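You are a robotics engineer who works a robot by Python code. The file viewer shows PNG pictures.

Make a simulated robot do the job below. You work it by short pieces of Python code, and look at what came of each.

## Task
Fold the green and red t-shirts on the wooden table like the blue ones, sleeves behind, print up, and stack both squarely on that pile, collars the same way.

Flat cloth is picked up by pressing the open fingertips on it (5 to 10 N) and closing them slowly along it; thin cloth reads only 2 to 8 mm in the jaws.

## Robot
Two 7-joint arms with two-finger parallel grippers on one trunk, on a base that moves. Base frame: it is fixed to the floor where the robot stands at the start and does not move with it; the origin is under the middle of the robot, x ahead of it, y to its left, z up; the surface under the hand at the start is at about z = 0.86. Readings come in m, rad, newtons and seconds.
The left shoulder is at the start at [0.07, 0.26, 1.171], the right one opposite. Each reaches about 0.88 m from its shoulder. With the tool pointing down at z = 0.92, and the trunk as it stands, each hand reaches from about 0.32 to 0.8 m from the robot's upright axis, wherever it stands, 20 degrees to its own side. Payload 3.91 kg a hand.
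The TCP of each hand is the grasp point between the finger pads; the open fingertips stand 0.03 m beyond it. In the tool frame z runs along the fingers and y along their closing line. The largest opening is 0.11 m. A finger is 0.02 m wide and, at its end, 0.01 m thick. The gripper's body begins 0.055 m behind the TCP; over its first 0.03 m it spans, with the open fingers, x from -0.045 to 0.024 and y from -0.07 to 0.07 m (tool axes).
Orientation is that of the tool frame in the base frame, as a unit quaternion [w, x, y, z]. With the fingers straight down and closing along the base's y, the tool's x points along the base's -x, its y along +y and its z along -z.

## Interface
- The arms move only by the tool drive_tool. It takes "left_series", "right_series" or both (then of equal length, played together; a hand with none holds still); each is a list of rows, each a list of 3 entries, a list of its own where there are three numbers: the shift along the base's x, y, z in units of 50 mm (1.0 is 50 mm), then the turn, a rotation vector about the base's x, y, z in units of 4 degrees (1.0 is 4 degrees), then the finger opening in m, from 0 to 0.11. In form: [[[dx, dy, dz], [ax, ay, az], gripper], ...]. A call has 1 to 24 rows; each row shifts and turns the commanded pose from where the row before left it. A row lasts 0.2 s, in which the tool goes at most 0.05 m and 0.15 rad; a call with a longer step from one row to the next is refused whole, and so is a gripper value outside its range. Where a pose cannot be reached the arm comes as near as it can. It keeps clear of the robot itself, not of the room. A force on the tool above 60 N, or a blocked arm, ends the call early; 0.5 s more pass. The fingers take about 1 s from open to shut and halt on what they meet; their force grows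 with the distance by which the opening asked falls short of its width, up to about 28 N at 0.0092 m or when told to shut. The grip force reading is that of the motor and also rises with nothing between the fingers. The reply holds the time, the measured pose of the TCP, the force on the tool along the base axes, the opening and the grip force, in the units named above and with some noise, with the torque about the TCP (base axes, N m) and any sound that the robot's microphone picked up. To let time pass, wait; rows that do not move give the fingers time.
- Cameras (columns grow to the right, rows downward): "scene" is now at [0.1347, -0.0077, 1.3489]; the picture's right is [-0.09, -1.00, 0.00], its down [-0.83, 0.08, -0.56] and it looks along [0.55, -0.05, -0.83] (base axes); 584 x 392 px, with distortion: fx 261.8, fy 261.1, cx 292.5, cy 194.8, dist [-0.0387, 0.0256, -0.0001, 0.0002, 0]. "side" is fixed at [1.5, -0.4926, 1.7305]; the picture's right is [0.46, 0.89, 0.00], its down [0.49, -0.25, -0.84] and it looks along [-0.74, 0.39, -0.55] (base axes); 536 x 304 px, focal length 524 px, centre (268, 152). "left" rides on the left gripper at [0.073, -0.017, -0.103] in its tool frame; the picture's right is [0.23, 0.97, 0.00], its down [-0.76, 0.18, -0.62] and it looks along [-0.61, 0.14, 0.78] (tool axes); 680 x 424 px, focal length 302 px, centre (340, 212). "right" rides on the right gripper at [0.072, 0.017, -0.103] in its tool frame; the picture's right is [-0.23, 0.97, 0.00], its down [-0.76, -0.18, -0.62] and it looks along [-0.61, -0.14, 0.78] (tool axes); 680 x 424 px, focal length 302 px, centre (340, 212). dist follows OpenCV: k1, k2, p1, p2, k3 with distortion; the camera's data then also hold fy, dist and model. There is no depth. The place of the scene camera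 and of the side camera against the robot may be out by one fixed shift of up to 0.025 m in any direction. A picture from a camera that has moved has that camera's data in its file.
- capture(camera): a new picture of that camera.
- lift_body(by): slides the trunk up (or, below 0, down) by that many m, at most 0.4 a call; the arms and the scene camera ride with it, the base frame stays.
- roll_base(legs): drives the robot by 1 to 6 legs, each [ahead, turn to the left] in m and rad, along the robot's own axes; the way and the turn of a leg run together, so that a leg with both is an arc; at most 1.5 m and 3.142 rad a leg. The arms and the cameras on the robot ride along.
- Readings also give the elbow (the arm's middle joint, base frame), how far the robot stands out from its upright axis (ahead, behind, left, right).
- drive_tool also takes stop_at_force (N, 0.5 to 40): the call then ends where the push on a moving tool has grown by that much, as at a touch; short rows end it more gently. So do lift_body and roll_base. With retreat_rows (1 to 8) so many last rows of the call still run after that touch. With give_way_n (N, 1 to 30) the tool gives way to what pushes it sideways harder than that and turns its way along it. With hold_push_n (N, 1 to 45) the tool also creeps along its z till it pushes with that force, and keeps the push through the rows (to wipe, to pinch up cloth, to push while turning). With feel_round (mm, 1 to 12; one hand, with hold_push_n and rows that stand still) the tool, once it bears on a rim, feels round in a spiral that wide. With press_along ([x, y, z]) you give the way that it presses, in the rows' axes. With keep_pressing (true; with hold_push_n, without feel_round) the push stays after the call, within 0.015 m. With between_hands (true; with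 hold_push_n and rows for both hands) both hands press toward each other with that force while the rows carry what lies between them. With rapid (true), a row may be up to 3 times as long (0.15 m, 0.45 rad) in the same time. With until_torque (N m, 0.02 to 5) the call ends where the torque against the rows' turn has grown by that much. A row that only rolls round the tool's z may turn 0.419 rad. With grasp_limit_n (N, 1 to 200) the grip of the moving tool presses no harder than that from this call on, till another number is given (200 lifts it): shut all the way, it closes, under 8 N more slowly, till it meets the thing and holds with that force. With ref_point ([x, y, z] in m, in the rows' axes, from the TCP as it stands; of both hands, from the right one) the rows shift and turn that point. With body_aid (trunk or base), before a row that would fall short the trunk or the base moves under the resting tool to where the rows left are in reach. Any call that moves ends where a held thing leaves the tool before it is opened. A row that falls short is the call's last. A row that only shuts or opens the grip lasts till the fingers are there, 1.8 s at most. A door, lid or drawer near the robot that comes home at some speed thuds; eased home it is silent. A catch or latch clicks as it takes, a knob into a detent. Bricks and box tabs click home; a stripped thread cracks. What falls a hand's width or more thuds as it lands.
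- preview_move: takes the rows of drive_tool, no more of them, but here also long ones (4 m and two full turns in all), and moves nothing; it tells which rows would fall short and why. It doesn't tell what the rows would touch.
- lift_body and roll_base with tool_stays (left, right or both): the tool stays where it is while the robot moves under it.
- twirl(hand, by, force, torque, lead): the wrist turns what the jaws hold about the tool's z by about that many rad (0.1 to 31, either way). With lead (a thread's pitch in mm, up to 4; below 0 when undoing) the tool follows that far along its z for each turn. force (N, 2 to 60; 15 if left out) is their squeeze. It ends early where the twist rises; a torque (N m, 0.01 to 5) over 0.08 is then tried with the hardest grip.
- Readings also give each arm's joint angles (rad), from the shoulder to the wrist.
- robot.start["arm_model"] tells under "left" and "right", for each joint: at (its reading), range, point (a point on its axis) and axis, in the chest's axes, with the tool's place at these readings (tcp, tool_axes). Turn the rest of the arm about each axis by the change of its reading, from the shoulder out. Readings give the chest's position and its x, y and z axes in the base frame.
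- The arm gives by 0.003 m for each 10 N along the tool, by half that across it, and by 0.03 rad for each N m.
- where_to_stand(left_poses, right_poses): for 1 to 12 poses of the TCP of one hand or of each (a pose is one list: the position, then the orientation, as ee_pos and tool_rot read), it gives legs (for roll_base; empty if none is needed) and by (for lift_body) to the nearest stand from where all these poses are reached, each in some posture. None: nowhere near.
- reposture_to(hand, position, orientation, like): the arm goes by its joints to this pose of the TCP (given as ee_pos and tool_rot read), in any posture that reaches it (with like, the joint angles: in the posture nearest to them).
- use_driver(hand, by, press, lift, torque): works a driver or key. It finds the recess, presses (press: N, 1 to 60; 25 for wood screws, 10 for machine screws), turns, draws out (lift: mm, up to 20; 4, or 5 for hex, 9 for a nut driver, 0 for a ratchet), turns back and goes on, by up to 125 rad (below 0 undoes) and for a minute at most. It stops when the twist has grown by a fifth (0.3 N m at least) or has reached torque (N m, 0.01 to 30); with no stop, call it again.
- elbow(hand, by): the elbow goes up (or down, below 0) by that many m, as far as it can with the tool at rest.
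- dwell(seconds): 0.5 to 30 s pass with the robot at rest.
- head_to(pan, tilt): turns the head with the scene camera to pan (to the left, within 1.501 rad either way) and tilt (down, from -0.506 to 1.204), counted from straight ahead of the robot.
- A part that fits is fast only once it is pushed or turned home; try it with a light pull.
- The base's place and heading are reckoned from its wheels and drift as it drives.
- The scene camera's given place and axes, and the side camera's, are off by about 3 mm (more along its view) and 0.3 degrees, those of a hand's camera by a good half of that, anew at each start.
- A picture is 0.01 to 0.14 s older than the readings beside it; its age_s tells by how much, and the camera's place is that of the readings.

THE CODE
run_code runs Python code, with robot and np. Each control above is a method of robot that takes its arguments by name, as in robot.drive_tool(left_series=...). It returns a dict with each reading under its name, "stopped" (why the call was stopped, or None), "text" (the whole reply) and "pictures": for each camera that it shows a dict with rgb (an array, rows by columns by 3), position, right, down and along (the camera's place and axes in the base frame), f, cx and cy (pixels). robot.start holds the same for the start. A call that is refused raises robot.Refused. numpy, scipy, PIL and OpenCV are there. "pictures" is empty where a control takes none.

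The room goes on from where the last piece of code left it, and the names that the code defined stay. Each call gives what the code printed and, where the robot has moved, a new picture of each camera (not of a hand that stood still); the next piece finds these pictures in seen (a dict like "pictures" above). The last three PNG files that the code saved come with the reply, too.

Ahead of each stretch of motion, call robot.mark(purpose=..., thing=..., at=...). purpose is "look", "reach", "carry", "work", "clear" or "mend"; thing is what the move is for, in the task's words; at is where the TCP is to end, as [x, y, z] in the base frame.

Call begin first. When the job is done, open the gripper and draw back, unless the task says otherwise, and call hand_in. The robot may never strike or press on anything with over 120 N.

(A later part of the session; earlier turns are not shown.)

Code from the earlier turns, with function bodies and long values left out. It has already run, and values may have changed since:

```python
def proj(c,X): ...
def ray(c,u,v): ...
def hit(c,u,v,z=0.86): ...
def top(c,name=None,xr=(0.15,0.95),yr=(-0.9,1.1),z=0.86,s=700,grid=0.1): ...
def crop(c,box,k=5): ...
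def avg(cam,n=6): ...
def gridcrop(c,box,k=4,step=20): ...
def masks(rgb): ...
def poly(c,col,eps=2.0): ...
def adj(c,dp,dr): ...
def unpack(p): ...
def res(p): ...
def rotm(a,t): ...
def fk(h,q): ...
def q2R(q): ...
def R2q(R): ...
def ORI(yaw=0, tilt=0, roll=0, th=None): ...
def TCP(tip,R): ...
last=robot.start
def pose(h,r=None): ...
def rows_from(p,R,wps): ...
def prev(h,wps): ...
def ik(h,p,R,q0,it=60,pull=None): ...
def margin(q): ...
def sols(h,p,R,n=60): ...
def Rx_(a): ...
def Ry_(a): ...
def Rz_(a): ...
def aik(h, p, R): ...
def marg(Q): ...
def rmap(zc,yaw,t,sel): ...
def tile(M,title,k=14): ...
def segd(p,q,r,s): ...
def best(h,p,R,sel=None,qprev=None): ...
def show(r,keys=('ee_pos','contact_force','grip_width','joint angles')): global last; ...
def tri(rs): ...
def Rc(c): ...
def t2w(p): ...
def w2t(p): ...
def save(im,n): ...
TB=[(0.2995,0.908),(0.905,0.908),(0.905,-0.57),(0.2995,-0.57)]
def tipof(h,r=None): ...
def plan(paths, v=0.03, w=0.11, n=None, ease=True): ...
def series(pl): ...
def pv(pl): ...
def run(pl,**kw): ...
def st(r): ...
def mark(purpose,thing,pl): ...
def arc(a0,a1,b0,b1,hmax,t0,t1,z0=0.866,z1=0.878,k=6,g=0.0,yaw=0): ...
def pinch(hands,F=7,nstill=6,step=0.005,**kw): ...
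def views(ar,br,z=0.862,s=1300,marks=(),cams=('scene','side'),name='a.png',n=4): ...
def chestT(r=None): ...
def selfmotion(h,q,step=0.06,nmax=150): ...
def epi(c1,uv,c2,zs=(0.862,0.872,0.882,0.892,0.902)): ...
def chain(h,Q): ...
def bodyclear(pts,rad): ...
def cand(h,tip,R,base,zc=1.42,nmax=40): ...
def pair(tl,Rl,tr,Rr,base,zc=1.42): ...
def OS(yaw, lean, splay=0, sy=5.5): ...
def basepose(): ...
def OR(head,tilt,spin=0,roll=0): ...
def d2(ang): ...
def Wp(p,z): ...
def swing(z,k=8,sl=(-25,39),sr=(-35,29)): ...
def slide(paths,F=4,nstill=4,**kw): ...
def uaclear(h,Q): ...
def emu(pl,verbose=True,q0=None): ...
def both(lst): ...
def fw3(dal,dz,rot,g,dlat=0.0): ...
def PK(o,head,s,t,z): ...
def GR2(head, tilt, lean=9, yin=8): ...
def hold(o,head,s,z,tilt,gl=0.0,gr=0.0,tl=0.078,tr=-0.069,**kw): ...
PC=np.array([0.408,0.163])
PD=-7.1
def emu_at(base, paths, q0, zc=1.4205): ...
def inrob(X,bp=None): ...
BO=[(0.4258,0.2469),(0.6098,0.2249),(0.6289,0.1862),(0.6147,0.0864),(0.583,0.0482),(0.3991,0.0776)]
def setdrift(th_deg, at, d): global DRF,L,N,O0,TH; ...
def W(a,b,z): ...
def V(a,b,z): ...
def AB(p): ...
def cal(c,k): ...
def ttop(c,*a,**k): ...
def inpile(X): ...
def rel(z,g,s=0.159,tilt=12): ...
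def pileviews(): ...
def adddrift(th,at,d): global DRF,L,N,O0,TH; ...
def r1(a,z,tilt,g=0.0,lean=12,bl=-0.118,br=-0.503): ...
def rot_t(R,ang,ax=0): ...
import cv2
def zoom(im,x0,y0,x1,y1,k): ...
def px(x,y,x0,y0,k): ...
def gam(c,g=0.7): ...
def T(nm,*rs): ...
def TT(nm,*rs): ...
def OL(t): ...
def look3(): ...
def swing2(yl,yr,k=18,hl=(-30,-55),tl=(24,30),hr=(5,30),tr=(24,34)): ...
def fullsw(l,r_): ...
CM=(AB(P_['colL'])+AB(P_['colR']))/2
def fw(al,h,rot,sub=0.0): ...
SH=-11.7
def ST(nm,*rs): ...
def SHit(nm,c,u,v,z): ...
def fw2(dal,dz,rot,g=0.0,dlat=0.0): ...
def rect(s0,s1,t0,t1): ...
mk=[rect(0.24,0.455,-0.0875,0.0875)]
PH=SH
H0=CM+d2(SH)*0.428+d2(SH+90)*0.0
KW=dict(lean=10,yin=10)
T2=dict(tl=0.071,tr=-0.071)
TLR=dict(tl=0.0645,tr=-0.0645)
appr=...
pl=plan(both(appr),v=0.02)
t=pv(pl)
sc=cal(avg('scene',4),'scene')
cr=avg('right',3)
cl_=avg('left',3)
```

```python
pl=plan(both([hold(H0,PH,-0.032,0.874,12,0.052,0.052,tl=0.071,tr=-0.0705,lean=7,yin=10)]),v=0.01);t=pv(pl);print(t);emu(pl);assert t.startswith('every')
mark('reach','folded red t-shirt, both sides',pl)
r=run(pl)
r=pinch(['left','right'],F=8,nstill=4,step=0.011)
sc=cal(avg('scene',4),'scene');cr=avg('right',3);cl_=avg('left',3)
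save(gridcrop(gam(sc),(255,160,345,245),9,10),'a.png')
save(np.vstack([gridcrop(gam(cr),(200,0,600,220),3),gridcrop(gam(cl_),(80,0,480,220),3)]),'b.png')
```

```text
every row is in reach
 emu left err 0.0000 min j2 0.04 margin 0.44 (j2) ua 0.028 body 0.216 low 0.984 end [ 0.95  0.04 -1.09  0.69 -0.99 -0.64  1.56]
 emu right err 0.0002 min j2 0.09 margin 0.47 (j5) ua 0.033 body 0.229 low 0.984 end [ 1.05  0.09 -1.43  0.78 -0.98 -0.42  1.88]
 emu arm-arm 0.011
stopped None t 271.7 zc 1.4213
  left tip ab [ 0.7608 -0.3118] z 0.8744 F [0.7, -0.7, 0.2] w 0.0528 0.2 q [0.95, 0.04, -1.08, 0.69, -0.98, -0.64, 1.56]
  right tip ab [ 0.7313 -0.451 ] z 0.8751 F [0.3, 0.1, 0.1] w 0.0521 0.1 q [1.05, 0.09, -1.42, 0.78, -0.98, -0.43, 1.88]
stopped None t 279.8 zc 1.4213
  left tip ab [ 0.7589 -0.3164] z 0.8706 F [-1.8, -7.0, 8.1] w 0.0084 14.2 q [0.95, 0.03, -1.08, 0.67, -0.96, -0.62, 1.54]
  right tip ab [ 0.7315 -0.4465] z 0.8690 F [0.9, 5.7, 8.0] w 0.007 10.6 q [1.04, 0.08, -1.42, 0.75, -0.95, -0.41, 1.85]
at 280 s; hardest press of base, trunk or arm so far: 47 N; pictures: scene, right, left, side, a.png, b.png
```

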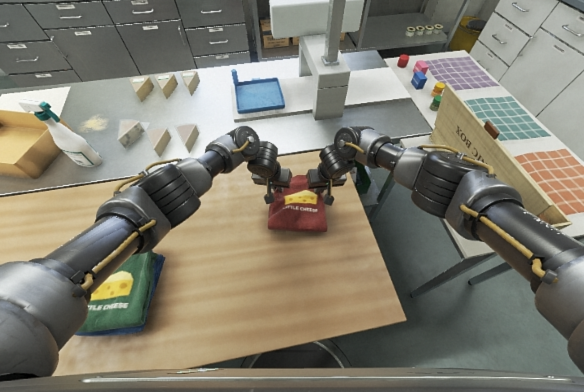

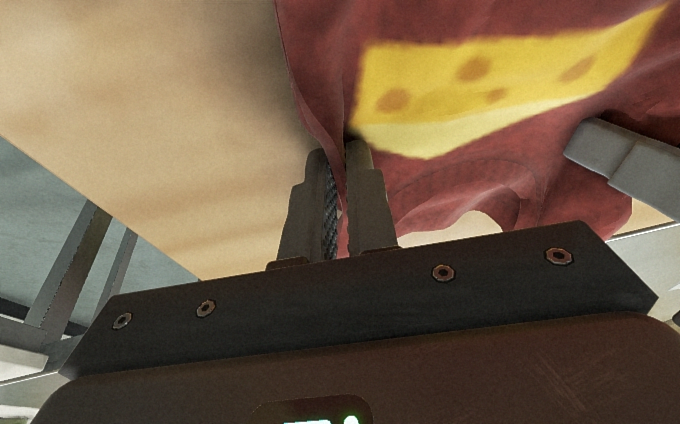

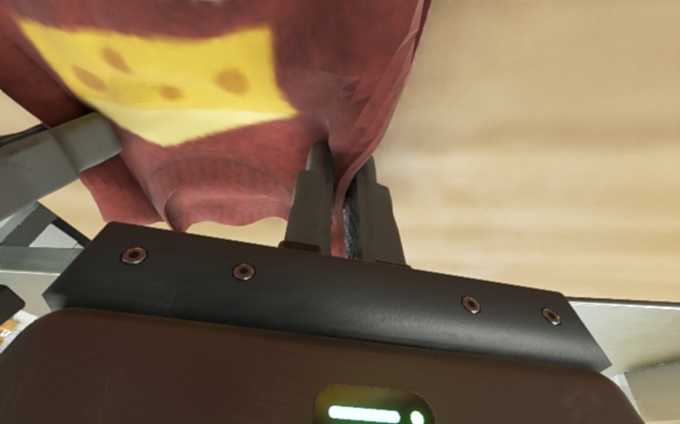

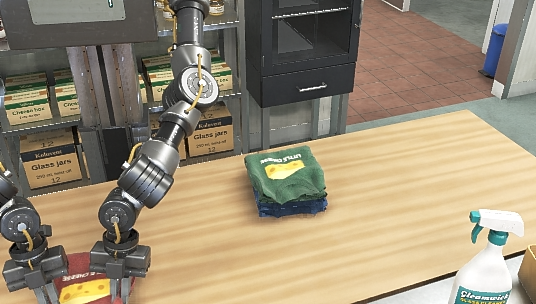

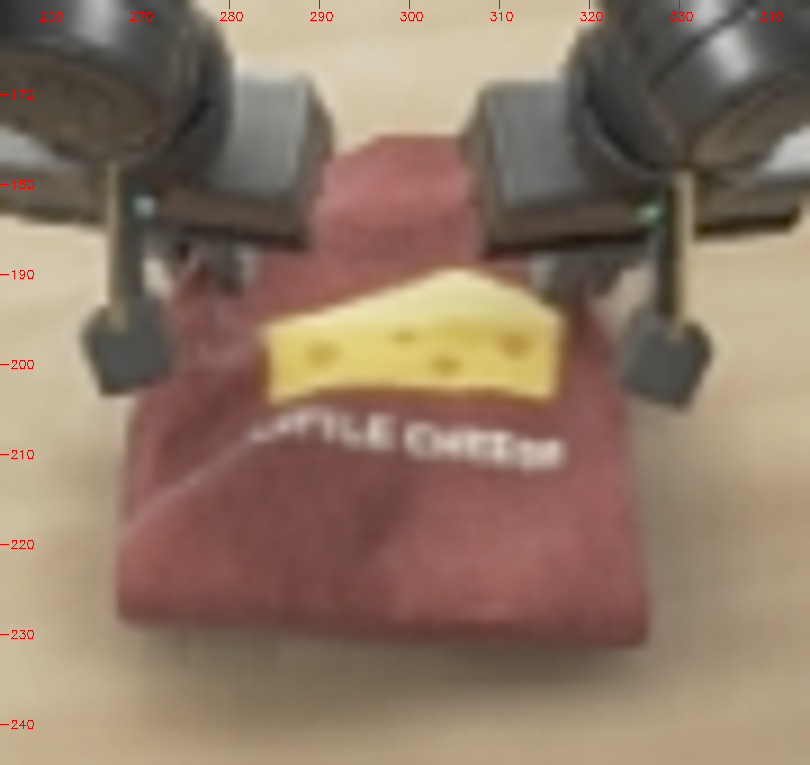

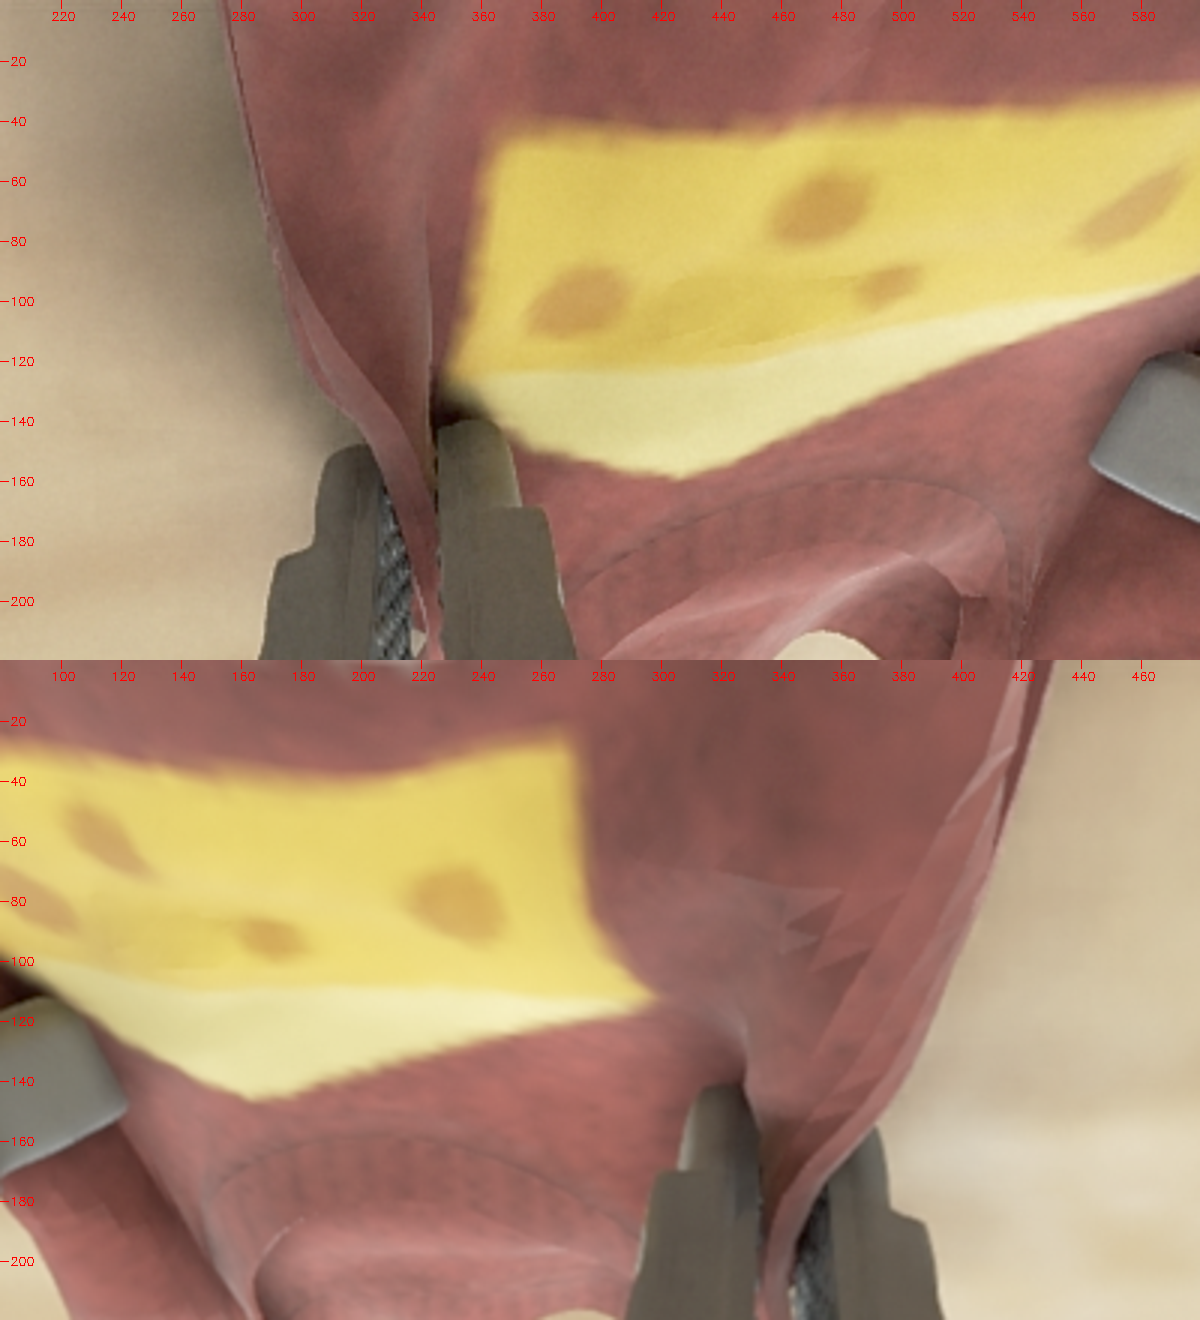

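```python
TLR=dict(tl=0.0615,tr=-0.0615)
pl=plan(both([hold(H0,PH,-0.034,0.885,15,lean=10,yin=10,**TLR),hold(H0,PH,-0.045,0.935,28,lean=13,yin=10,**TLR)]),v=0.015);t=pv(pl);print(t);emu(pl);assert t.startswith('every')
mark('carry','folded red t-shirt',pl)
r=run(pl)
sc=cal(avg('scene',4),'scene');sd=cal(avg('side',4),'side');cr=avg('right',3);cl_=avg('left',3)
save(np.hstack([gridcrop(gam(sc),(255,160,345,245),8,10),gridcrop(gam(sd),(30,219,150,304),8,10)]),'a.png')
save(np.vstack([gridcrop(gam(cr),(200,0,600,260),3),gridcrop(gam(cl_),(80,0,480,260),3)]),'b.png')
```

```text
every row is in reach
 emu left err 0.0000 min j2 0.06 margin 0.46 (j2) ua 0.031 body 0.218 low 0.985 end [ 0.83  0.28 -1.1   1.34 -0.85 -0.81  1.68]
 emu right err 0.0000 min j2 0.11 margin 0.51 (j2) ua 0.035 body 0.232 low 0.985 end [ 1.    0.33 -1.43  1.38 -0.79 -0.71  1.98]
 emu arm-arm 0.004
stopped None t 281.8 zc 1.4213
  left tip ab [ 0.7466 -0.3149] z 0.9304 F [0.6, -3.6, -1.5] w 0.0075 11.3 q [0.82, 0.28, -1.09, 1.34, -0.85, -0.83, 1.67]
  right tip ab [ 0.7202 -0.4422] z 0.9311 F [0.9, 2.7, -0.5] w 0.0046 27.7 q [0.99, 0.33, -1.41, 1.38, -0.81, -0.72, 1.97]
at 282 s; hardest press of base, trunk or arm so far: 47 N; pictures: scene, right, left, side, a.png, b.png
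```

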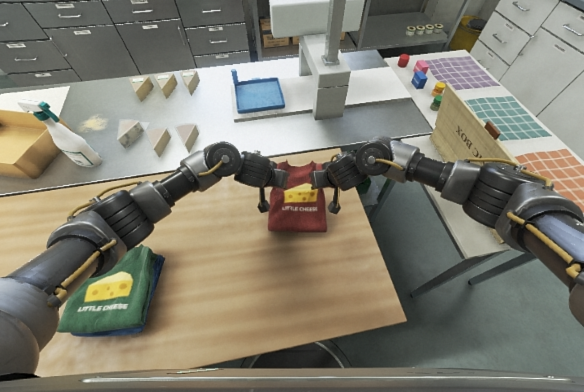

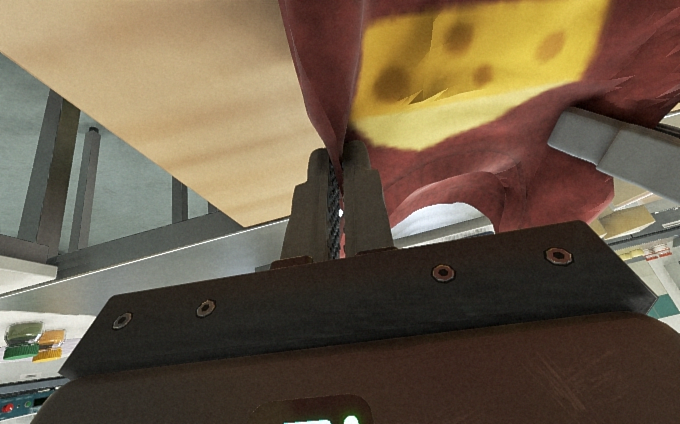

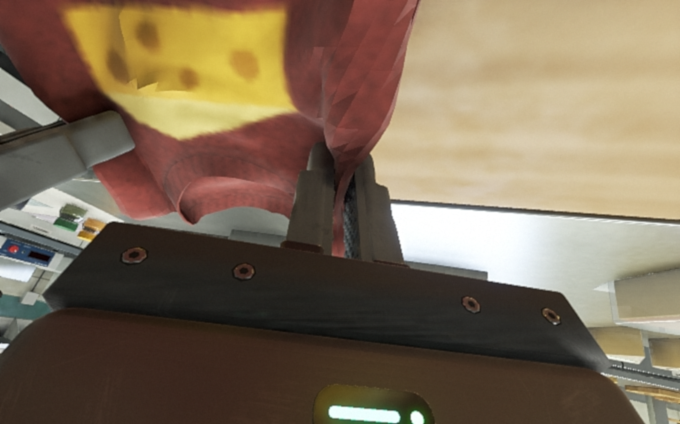

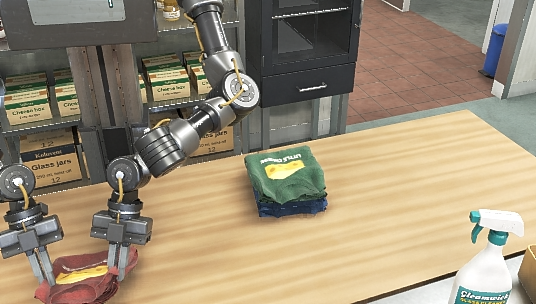

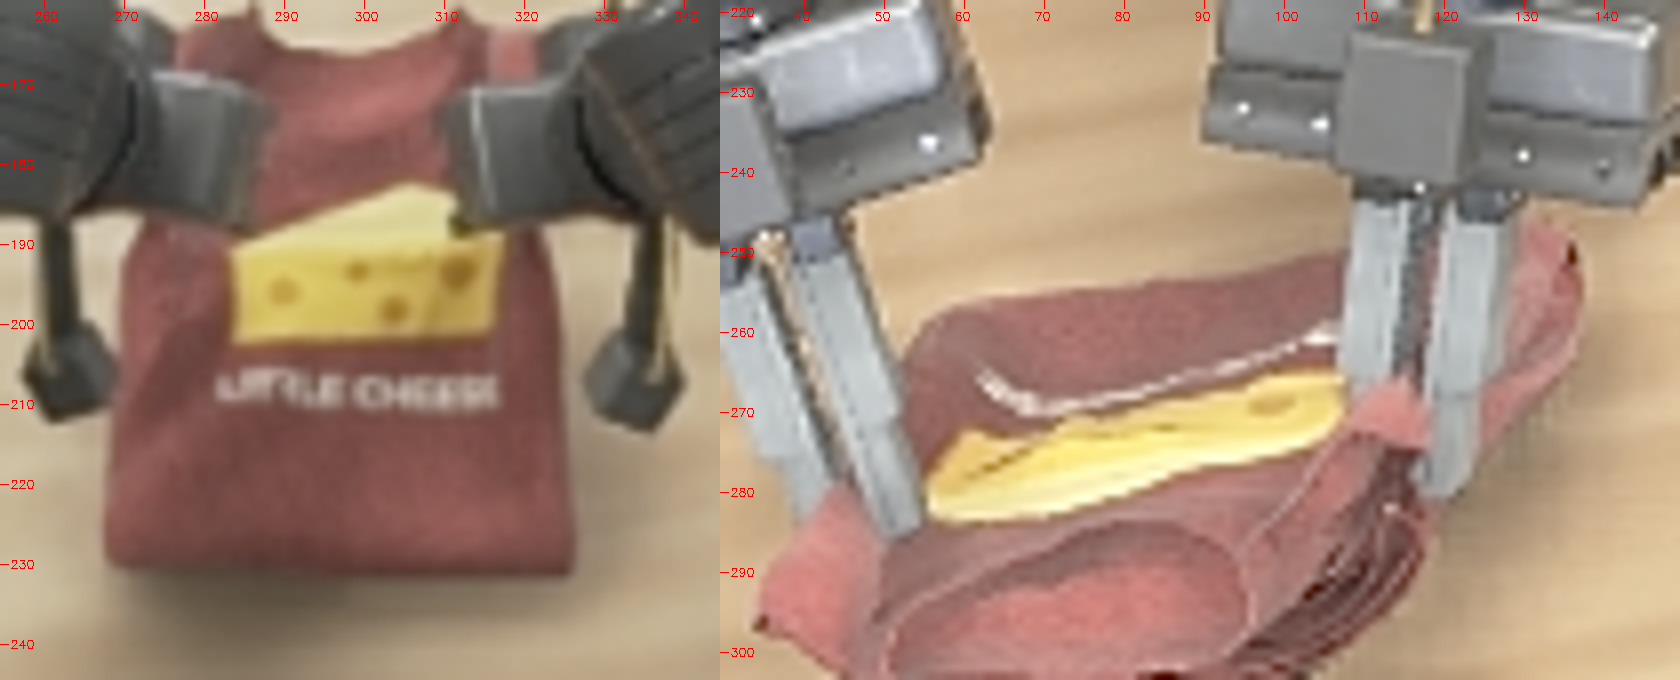

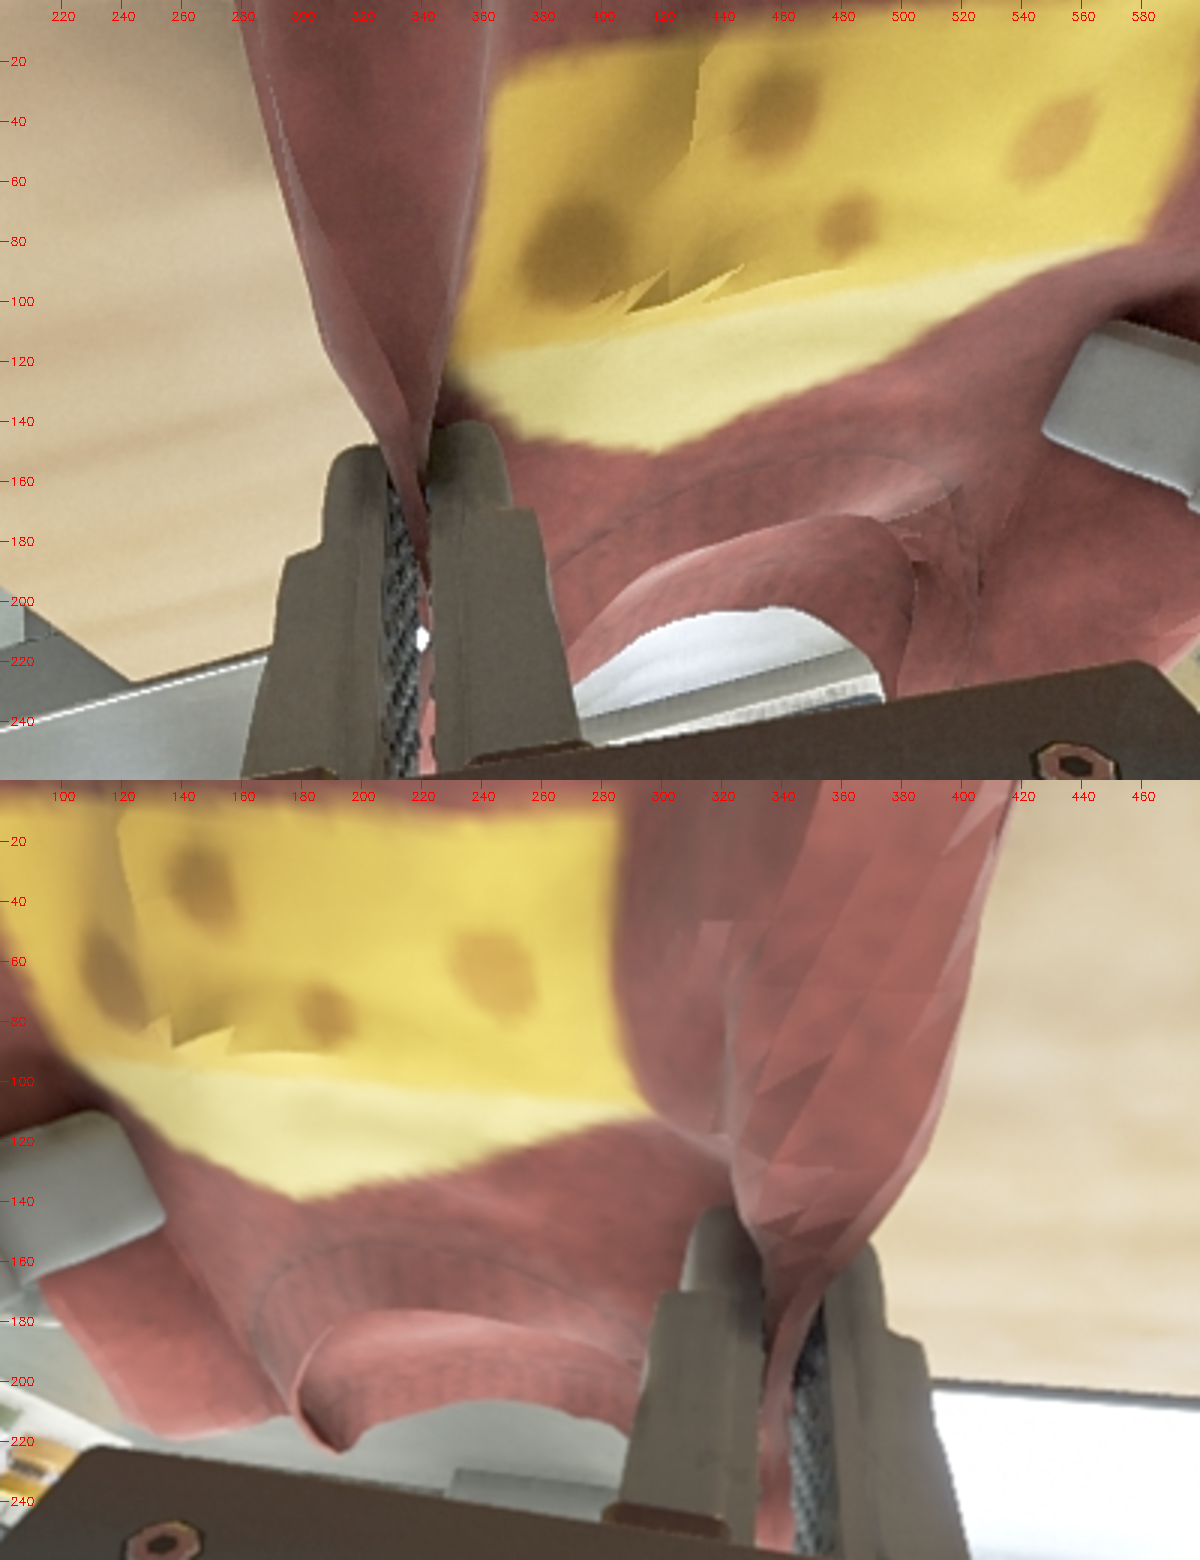

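```python
TLR=dict(tl=0.0635,tr=-0.0635)
pl=plan(both([hold(H0,PH,-0.068,1.01,41,lean=15,yin=12,**TLR),hold(H0,PH,-0.085,1.125,52,lean=17,yin=14,**TLR)]),v=0.025);t=pv(pl);print(t);emu(pl);assert t.startswith('every')
mark('carry','folded red t-shirt',pl)
r=run(pl)
sc=cal(avg('scene',4),'scene');sd=cal(avg('side',4),'side')
save(np.hstack([gridcrop(gam(sc),(240,110,360,240),6,10),gridcrop(gam(sd),(0,150,150,280),6,10)]),'a.png')
```

```text
every row is in reach
 emu left err 0.0000 min j2 0.30 margin 0.42 (j5) ua 0.052 body 0.219 low 1.034 end [ 0.87  0.43 -1.01  2.04 -1.05 -1.17  1.89]
 emu right err 0.0001 min j2 0.36 margin 0.41 (j5) ua 0.057 body 0.212 low 1.034 end [ 1.11  0.48 -1.33  2.07 -1.05 -1.16  2.23]
 emu arm-arm 0.022
stopped None t 284.7 zc 1.4212
  left tip ab [ 0.7073 -0.308 ] z 1.1245 F [2.0, -3.4, -2.7] w 0.0073 10.9 q [0.89, 0.44, -1.03, 2.04, -1.05, -1.16, 1.91]
  right tip ab [ 0.6818 -0.4338] z 1.1243 F [1.3, 2.5, -0.3] w 0.0046 28.2 q [1.12, 0.48, -1.35, 2.07, -1.04, -1.16, 2.23]
at 285 s; hardest press of base, trunk or arm so far: 47 N; pictures: scene, right, left, side, a.png
```

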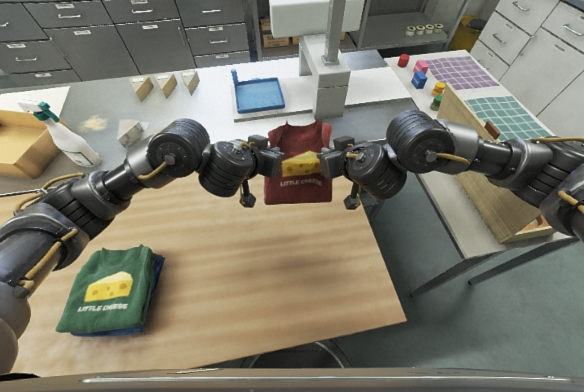

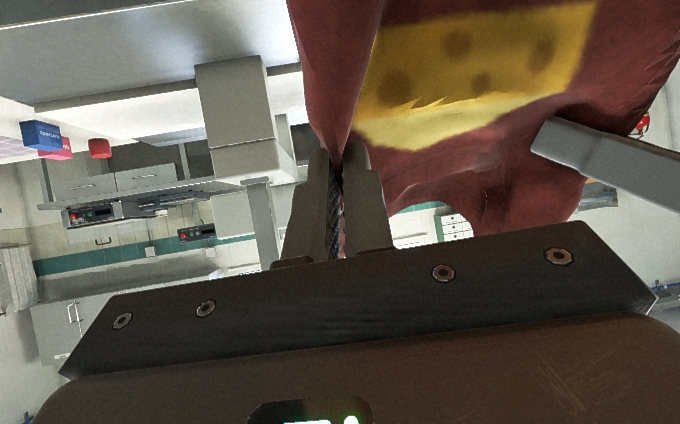

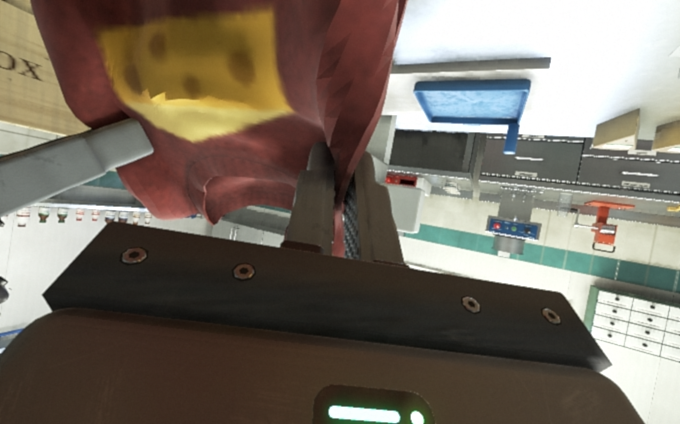

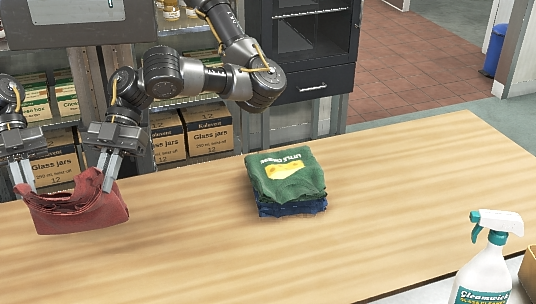

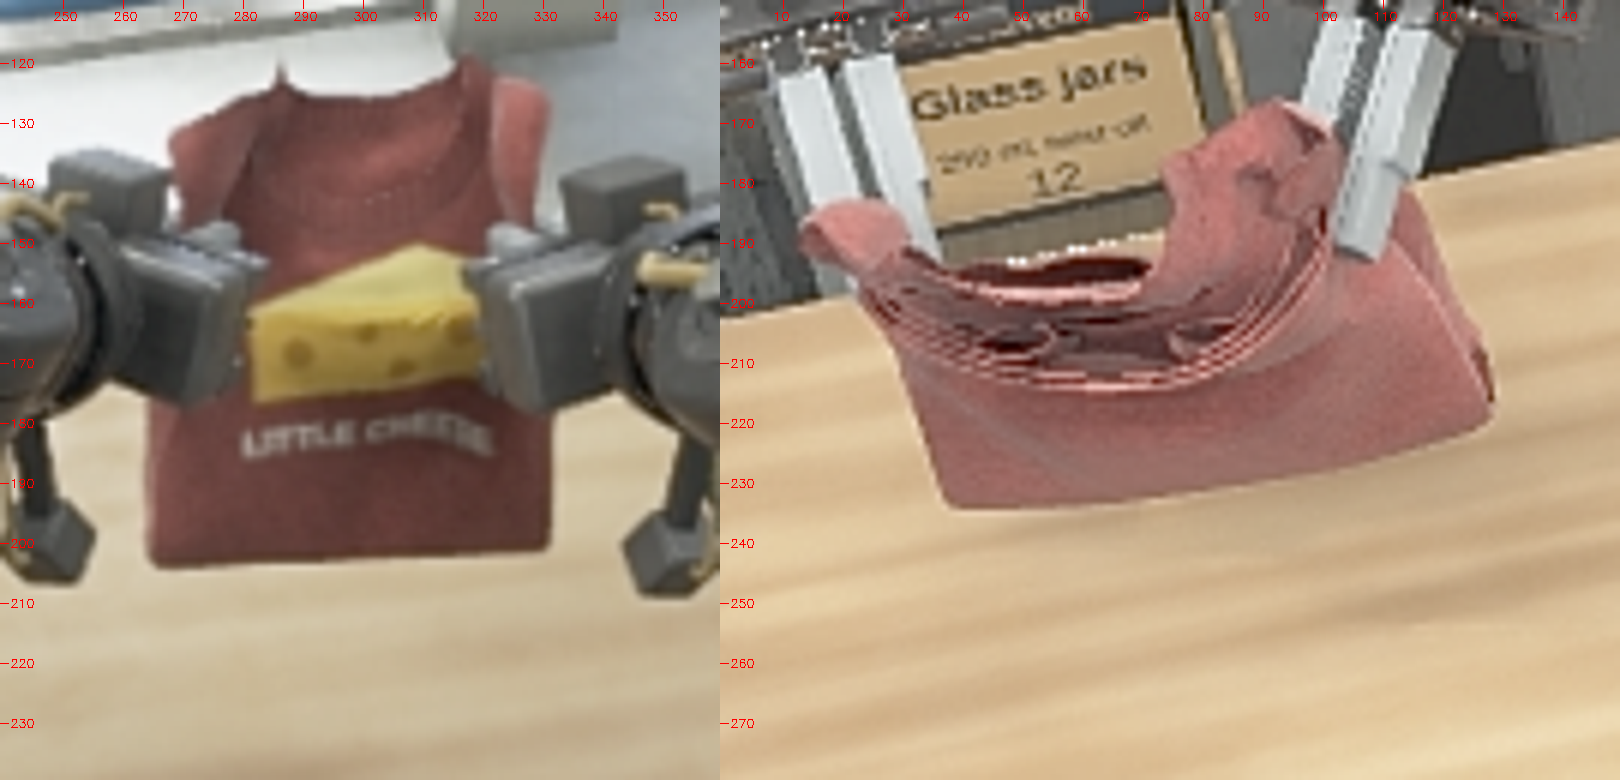

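```python
for nm,a_,b_ in [('R',(330.5,200.5),(38,233)),('L',(265,203.5),(127.5,219)),('collarL',(286,119),(73.5,176))]:
    X,e=tri([ray(sc,*a_),ray(sd,*b_)]);print(nm,inrob(X).round(3),round(e,4))
print(inrob(tipof('left')[0]),inrob(tipof('right')[0]))
print({k:v for k,v in last.items() if 'stand' in k or 'elbow' in k or 'out' in k})
bp=basepose();print(bp)
def simlegs(legs,b0):
    p=np.array(b0[:2]);h=b0[2];tr=[(*p,h)]
    for d,t_ in legs:
        for i in range(40):
            h+=t_/80;p=p+d2(h)*d/40;h+=t_/80;tr.append((*p,h))
    return np.array(tr)
from scipy.optimize import fsolve
tg=np.array([-0.035,0.218]);hT=-7.1
def mk_legs(x): return [[-0.11,x[0]],[x[1],0],[0,hT-bp[2]-x[0]]]
x=fsolve(lambda x:simlegs(mk_legs(x),bp)[-1,:2]-tg,[-65,-0.4]);legs=mk_legs(x);print(legs)
tr=simlegs(legs,bp)
pts={'collar':(0.65,0.07),'collar2':(0.65,-0.08),'handR':(0.57,-0.2),'wristR':(0.45,-0.3),'elbowR':tuple(inrob(np.array(last['right_elbow']))[:2]),'elbowL':tuple(inrob(np.array(last['left_elbow']))[:2])}
for k,(x_,y_) in pts.items():
    Pk=np.array([t_[:2]+d2(t_[2])*x_+d2(t_[2]+90)*y_ for t_ in tr])
    dl=np.hypot(np.maximum(0.44-Pk[:,0],0),np.maximum(Pk[:,1]+0.87,0))
    print(k,np.round((x_,y_),2),'to lid %.3f'%dl.min(),'min a %.2f'%Pk[:,0].min(),'min b %.2f'%Pk[:,1].min())
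```

```text
R [ 0.518 -0.096  0.987] 0.0008
L [0.508 0.085 0.99 ] 0.0008
collarL [0.616 0.025 1.19 ] 0.0014
[0.57813258 0.05860372 1.12448652] [ 0.57502674 -0.06969634  1.1242787 ]
{'left_elbow': [0.558, 0.006, 1.21], 'right_elbow': [0.359, -0.776, 1.275], "left joints allow a turn about the tool's z of": [5.76, -2.793], "right joints allow a turn about the tool's z of": [3.84, -5.934], 'stands out': [0.59, 0.28, 0.47, 0.48]}
[  0.12787035  -0.26430553 -10.1011845 ]
[[-0.11, np.float64(-67.76019308144107)], [np.float64(-0.4196738832795321), 0], [0, np.float64(70.76137758120878)]]
collar [0.65 0.07] to lid 0.107 min a 0.17 min b -0.81
collar2 [ 0.65 -0.08] to lid 0.085 min a 0.02 min b -0.85
handR [ 0.57 -0.2 ] to lid 0.117 min a -0.11 min b -0.81
wristR [ 0.45 -0.3 ] to lid 0.160 min a -0.23 min b -0.77
elbowR [ 0.38 -0.41] to lid 0.126 min a -0.35 min b -0.80
elbowL [0.35 0.4 ] to lid 0.417 min a 0.36 min b -0.45
at 285 s; hardest press of base, trunk or arm so far: 47 N; pictures: none, as the robot has not moved
```

```python
def mk_legs(x): return [[-0.14,x[0]],[x[1],0],[0,hT-bp[2]-x[0]]]
x=fsolve(lambda x:simlegs(mk_legs(x),bp)[-1,:2]-tg,[-65,-0.4]);legs=mk_legs(x);print(legs)
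tr=simlegs(legs,bp)
for k,(x_,y_) in pts.items():
    Pk=np.array([t_[:2]+d2(t_[2])*x_+d2(t_[2]+90)*y_ for t_ in tr])
    dl=np.hypot(np.maximum(0.44-Pk[:,0],0),np.maximum(Pk[:,1]+0.87,0))
    print(k,'to lid %.3f'%dl.min(),'min a %.2f'%Pk[:,0].min())
robot.mark(purpose='carry',thing='folded red t-shirt to the pile',at=W(0.535,0.205,1.14).tolist())
r=st(robot.roll_base(legs=[[float(d),float(np.radians(t_))] for d,t_ in legs]));print(basepose())
sc=cal(avg('scene'),'scene');save(ttop(sc,(0.25,0.95),(-0.65,0.95),s=900,marks=[TB]),'b.png')
views((0.33,0.72),(-0.02,0.34),z=0.895,s=2000,marks=[BO])
```

```text
[[-0.14, np.float64(-69.73293834203939)], [np.float64(-0.3955673027139146), 0], [0, np.float64(72.73412284180709)]]
collar to lid 0.124 min a 0.15
collar2 to lid 0.098 min a 0.00
handR to lid 0.125 min a -0.13
wristR to lid 0.164 min a -0.25
elbowR to lid 0.127 min a -0.37
elbowL to lid 0.422 min a 0.36
stopped None t 293.6 zc 1.4212
  left tip ab [0.5466 0.1868] z 1.1242 F [2.2, -2.9, -2.6] w 0.007 9.7 q [0.88, 0.44, -1.03, 2.04, -1.05, -1.16, 1.9]
  right tip ab [0.5236 0.0608] z 1.1239 F [0.9, 2.1, -0.7] w 0.004 28.0 q [1.12, 0.48, -1.34, 2.07, -1.04, -1.16, 2.22]
[-0.03651261  0.21707085 -8.72608579]
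at 294 s; hardest press of base, trunk or arm so far: 47 N; pictures: scene, right, left, side, b.png, a.png
```

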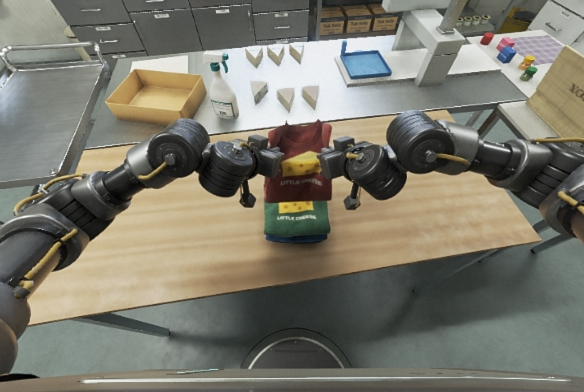

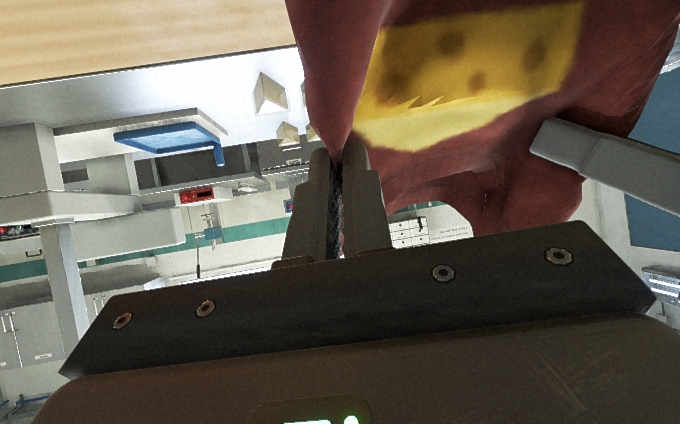

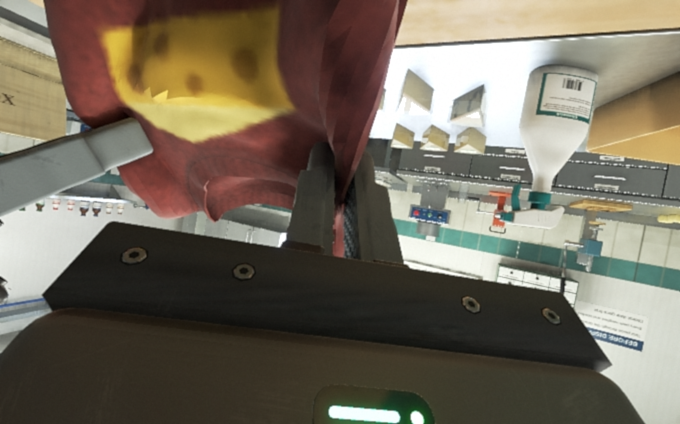

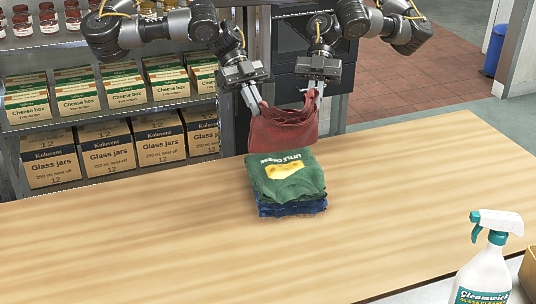

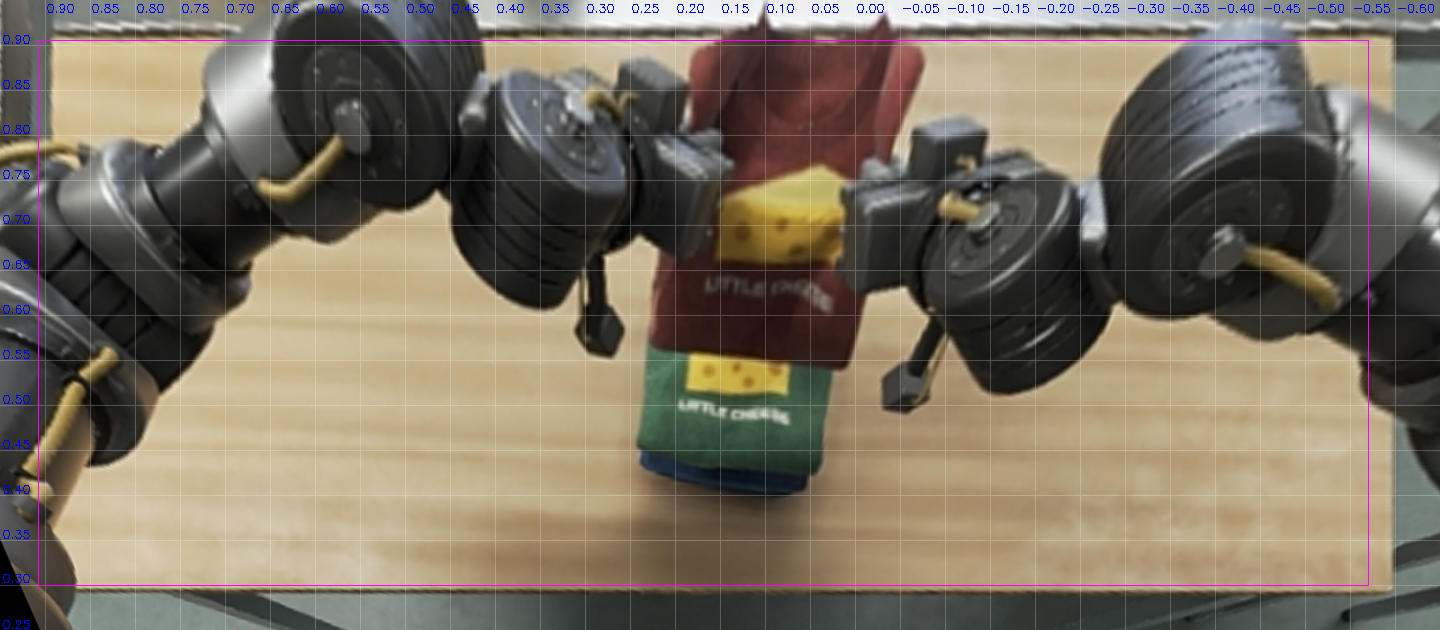

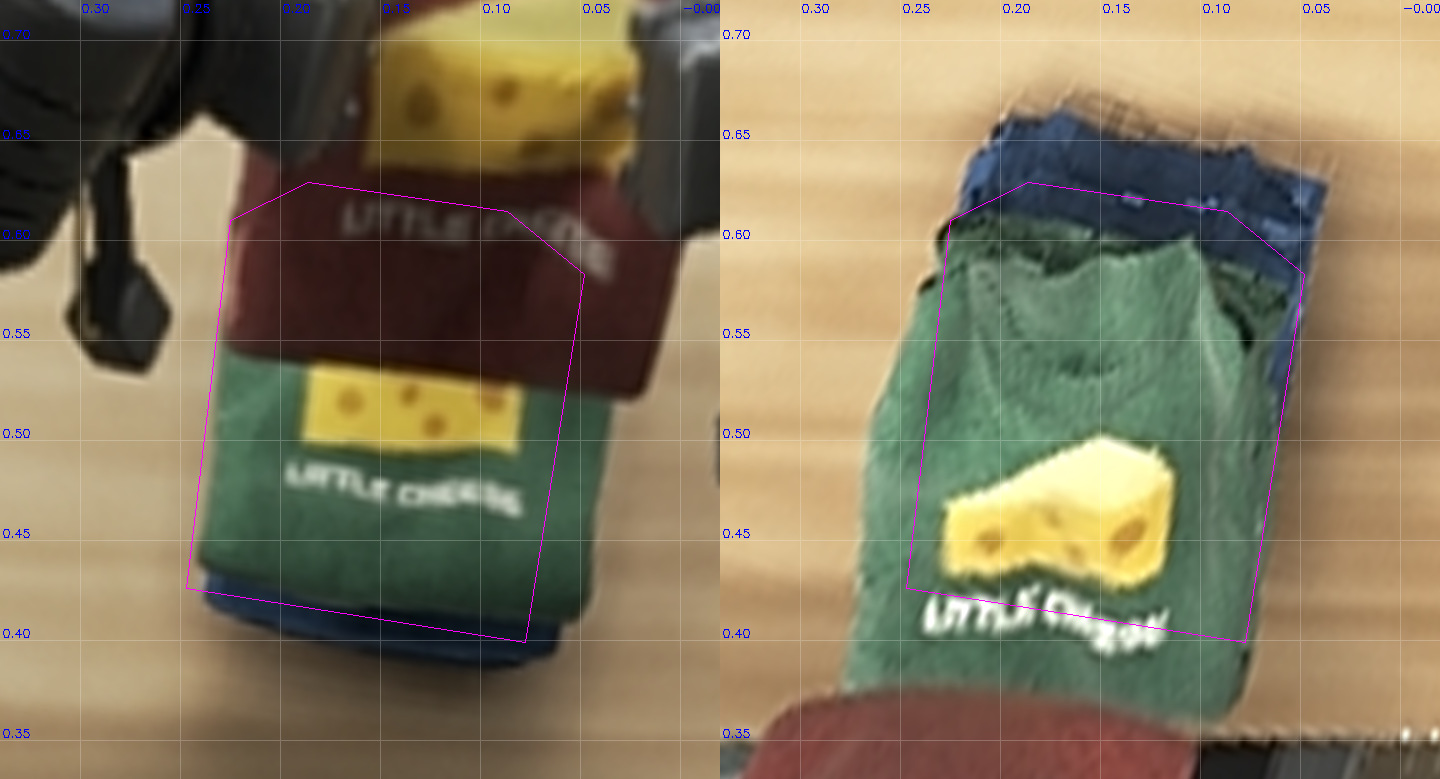

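```python
def proj(c,X):
    v=np.asarray(X)-np.array(c['position']);x,y,z=v@np.array(c['right']),v@np.array(c['down']),v@np.array(c['along'])
    if c.get('dist') is not None:
        K=np.array([[c['f'],0,c['cx']],[0,c.get('fy',c['f']),c['cy']],[0,0,1]])
        return cv2.projectPoints(np.array([[x,y,z]]),np.zeros(3),np.zeros(3),K,np.array(c['dist'],float))[0][0,0]
    return np.array([c['cx']+c['f']*x/z,c['cy']+c['f']*y/z])
def fingers_overlay(c,box,k):
    im=gridcrop(gam(c),box,k,10).copy()
    for h in ('left','right'):
        p,R=pose(h);w=last[h+'_opening'] if h+'_opening' in last else 0.006
        for sg in (1,-1):
            pts=[p+R@np.array([x_,sg*(w/2+y_),z_]) for x_,y_,z_ in [(-0.01,0,-0.055),(-0.01,0,0.03),(-0.01,0.01,0.03),(0.01,0.01,0.03),(0.01,0,0.03),(-0.01,0,0.03)]]
            uv=np.array([(proj(c,q)+0.5-box[:2])*k for q in pts]).round().astype(np.int32)
            cv2.polylines(im,[uv],False,(0,255,0),1)
    return im
print([k for k in last if 'left' in k])
sd=cal(avg('side',5),'side');sc=cal(avg('scene',5),'scene')
save(fingers_overlay(sd,(220,50,350,225),7),'a.png')
save(gridcrop(gam(sc),(250,170,345,255),10,10),'b.png')
```

```text
['left_ee_pos', 'left_tool_rot', 'left_contact_force', 'left_ft_torque', 'left_grip_width', 'left_gripper_force', 'left_joint angles', 'left_elbow', 'trunk travel left (down, up)']
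at 294 s; hardest press of base, trunk or arm so far: 47 N; pictures: a.png, b.png
```

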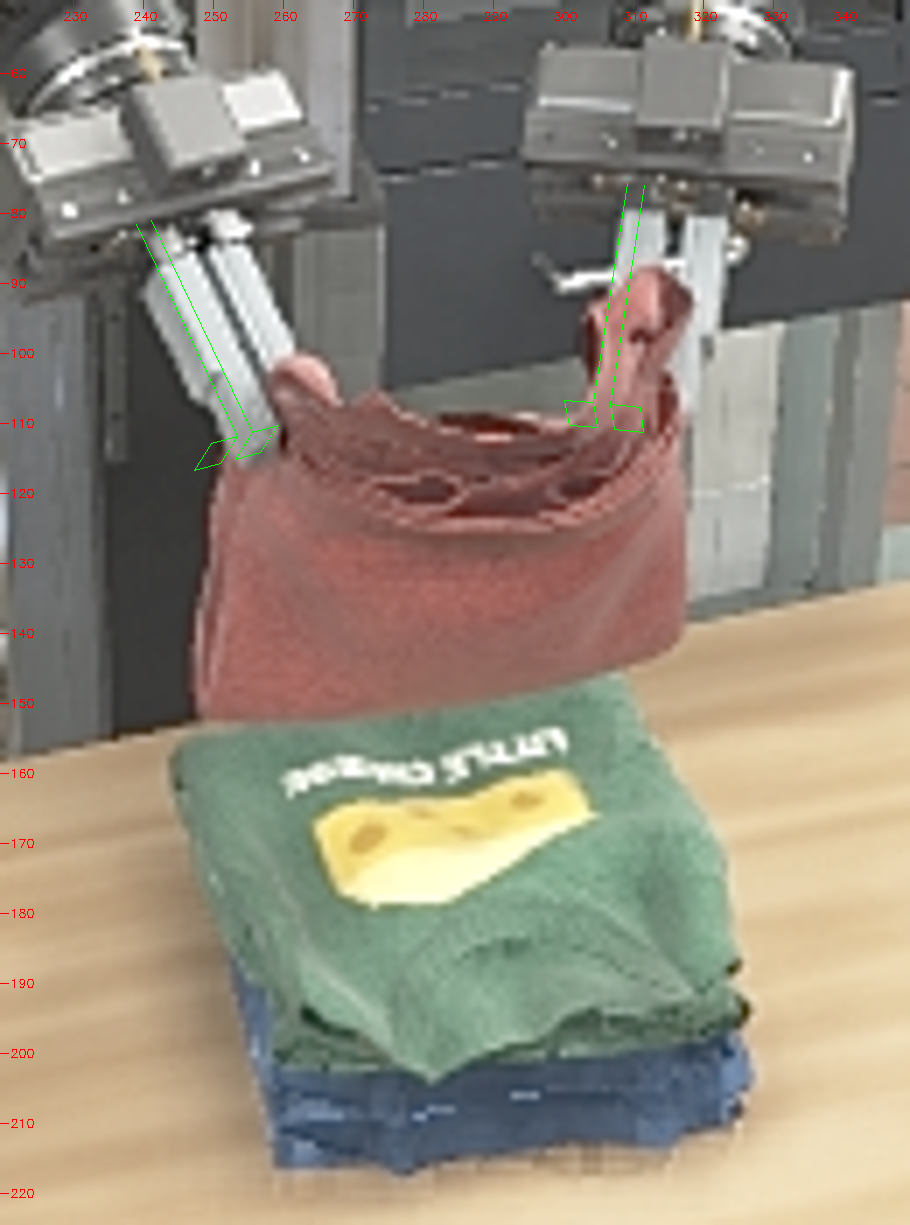

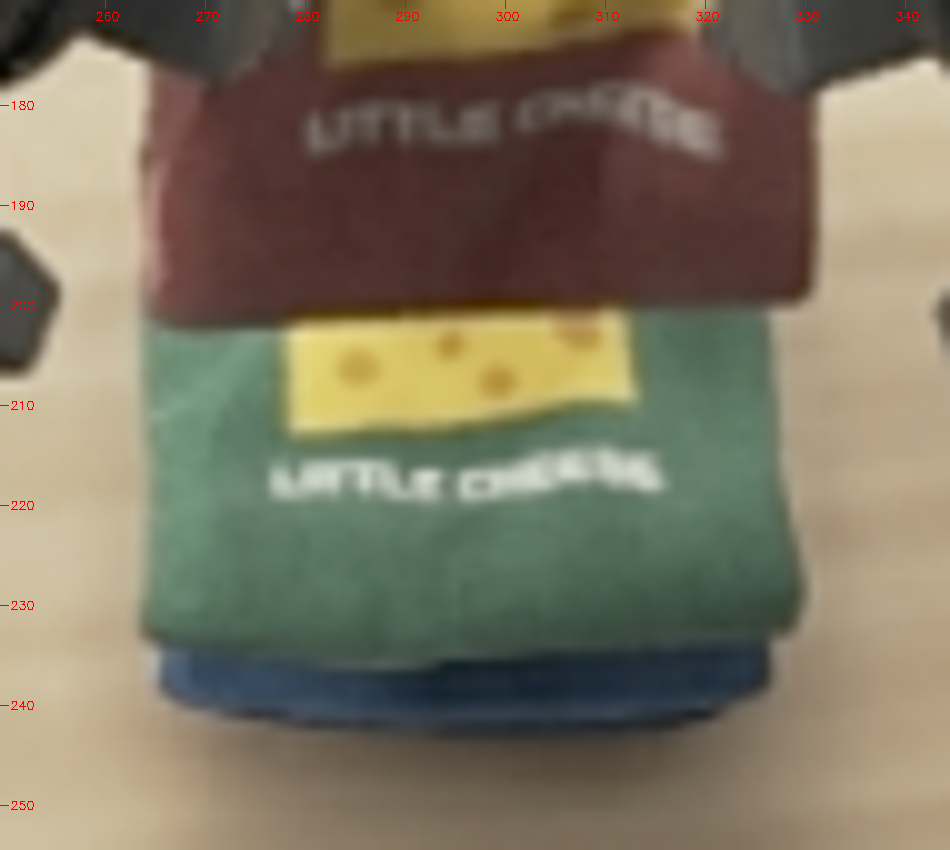

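```python
adddrift(-0.1,(0.45,0.16),(-0.005,-0.0145))
sd=cal(avg('side',5),'side');sc=cal(avg('scene',5),'scene')
save(fingers_overlay(sd,(220,50,350,225),6),'a.png')
def PT(nm,*rs):
    X,e=tri([ray(c,u,v) for c,u,v in rs]);print(nm,inpile(X).round(3),'err %.4f'%e);return X
PT('green near R',(sc,329.5,230),(sd,244.5,157));PT('green near L',(sc,264,231),(sd,307,146))
PT('cheese BL',(sc,278.5,213),(sd,301,159.5));PT('cheese BR',(sc,313,209.5),(sd,264,166))
PT('red R',(sc,330.5,199.5),(sd,248,152));PT('red L',(sc,265,202),(sd,316.5,141))
for nm,uv in [('blue L',(265.5,238)),('blue R',(326.5,237)),('blue mid',(296,242))]: print(nm,inpile(hit(sc,*uv,0.88)).round(3),inpile(hit(sc,*uv,0.89)).round(3))
for h in ('left','right'): print(h,inpile(tipof(h)[0]).round(4))
print(basepose())
```

```text
green near R [ 0.014 -0.092  0.925] err 0.0007
green near L [0.012 0.09  0.934] err 0.0018
cheese BL [0.07  0.053 0.932] err 0.0015
cheese BR [ 0.078 -0.051  0.932] err 0.0001
red R [ 0.079 -0.095  0.984] err 0.0013
red L [0.076 0.089 0.988] err 0.0039
blue L [0.015 0.092 0.88 ] [0.011 0.091 0.89 ]
blue R [ 0.012 -0.089  0.88 ] [ 0.007 -0.088  0.89 ]
blue mid [-0.001  0.002  0.88 ] [-0.005  0.003  0.89 ]
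left [0.1377 0.056  1.1242]
right [ 0.1306 -0.0719  1.1239]
[-0.03163679  0.23073035 -8.62608579]
at 294 s; hardest press of base, trunk or arm so far: 47 N; pictures: a.png
```

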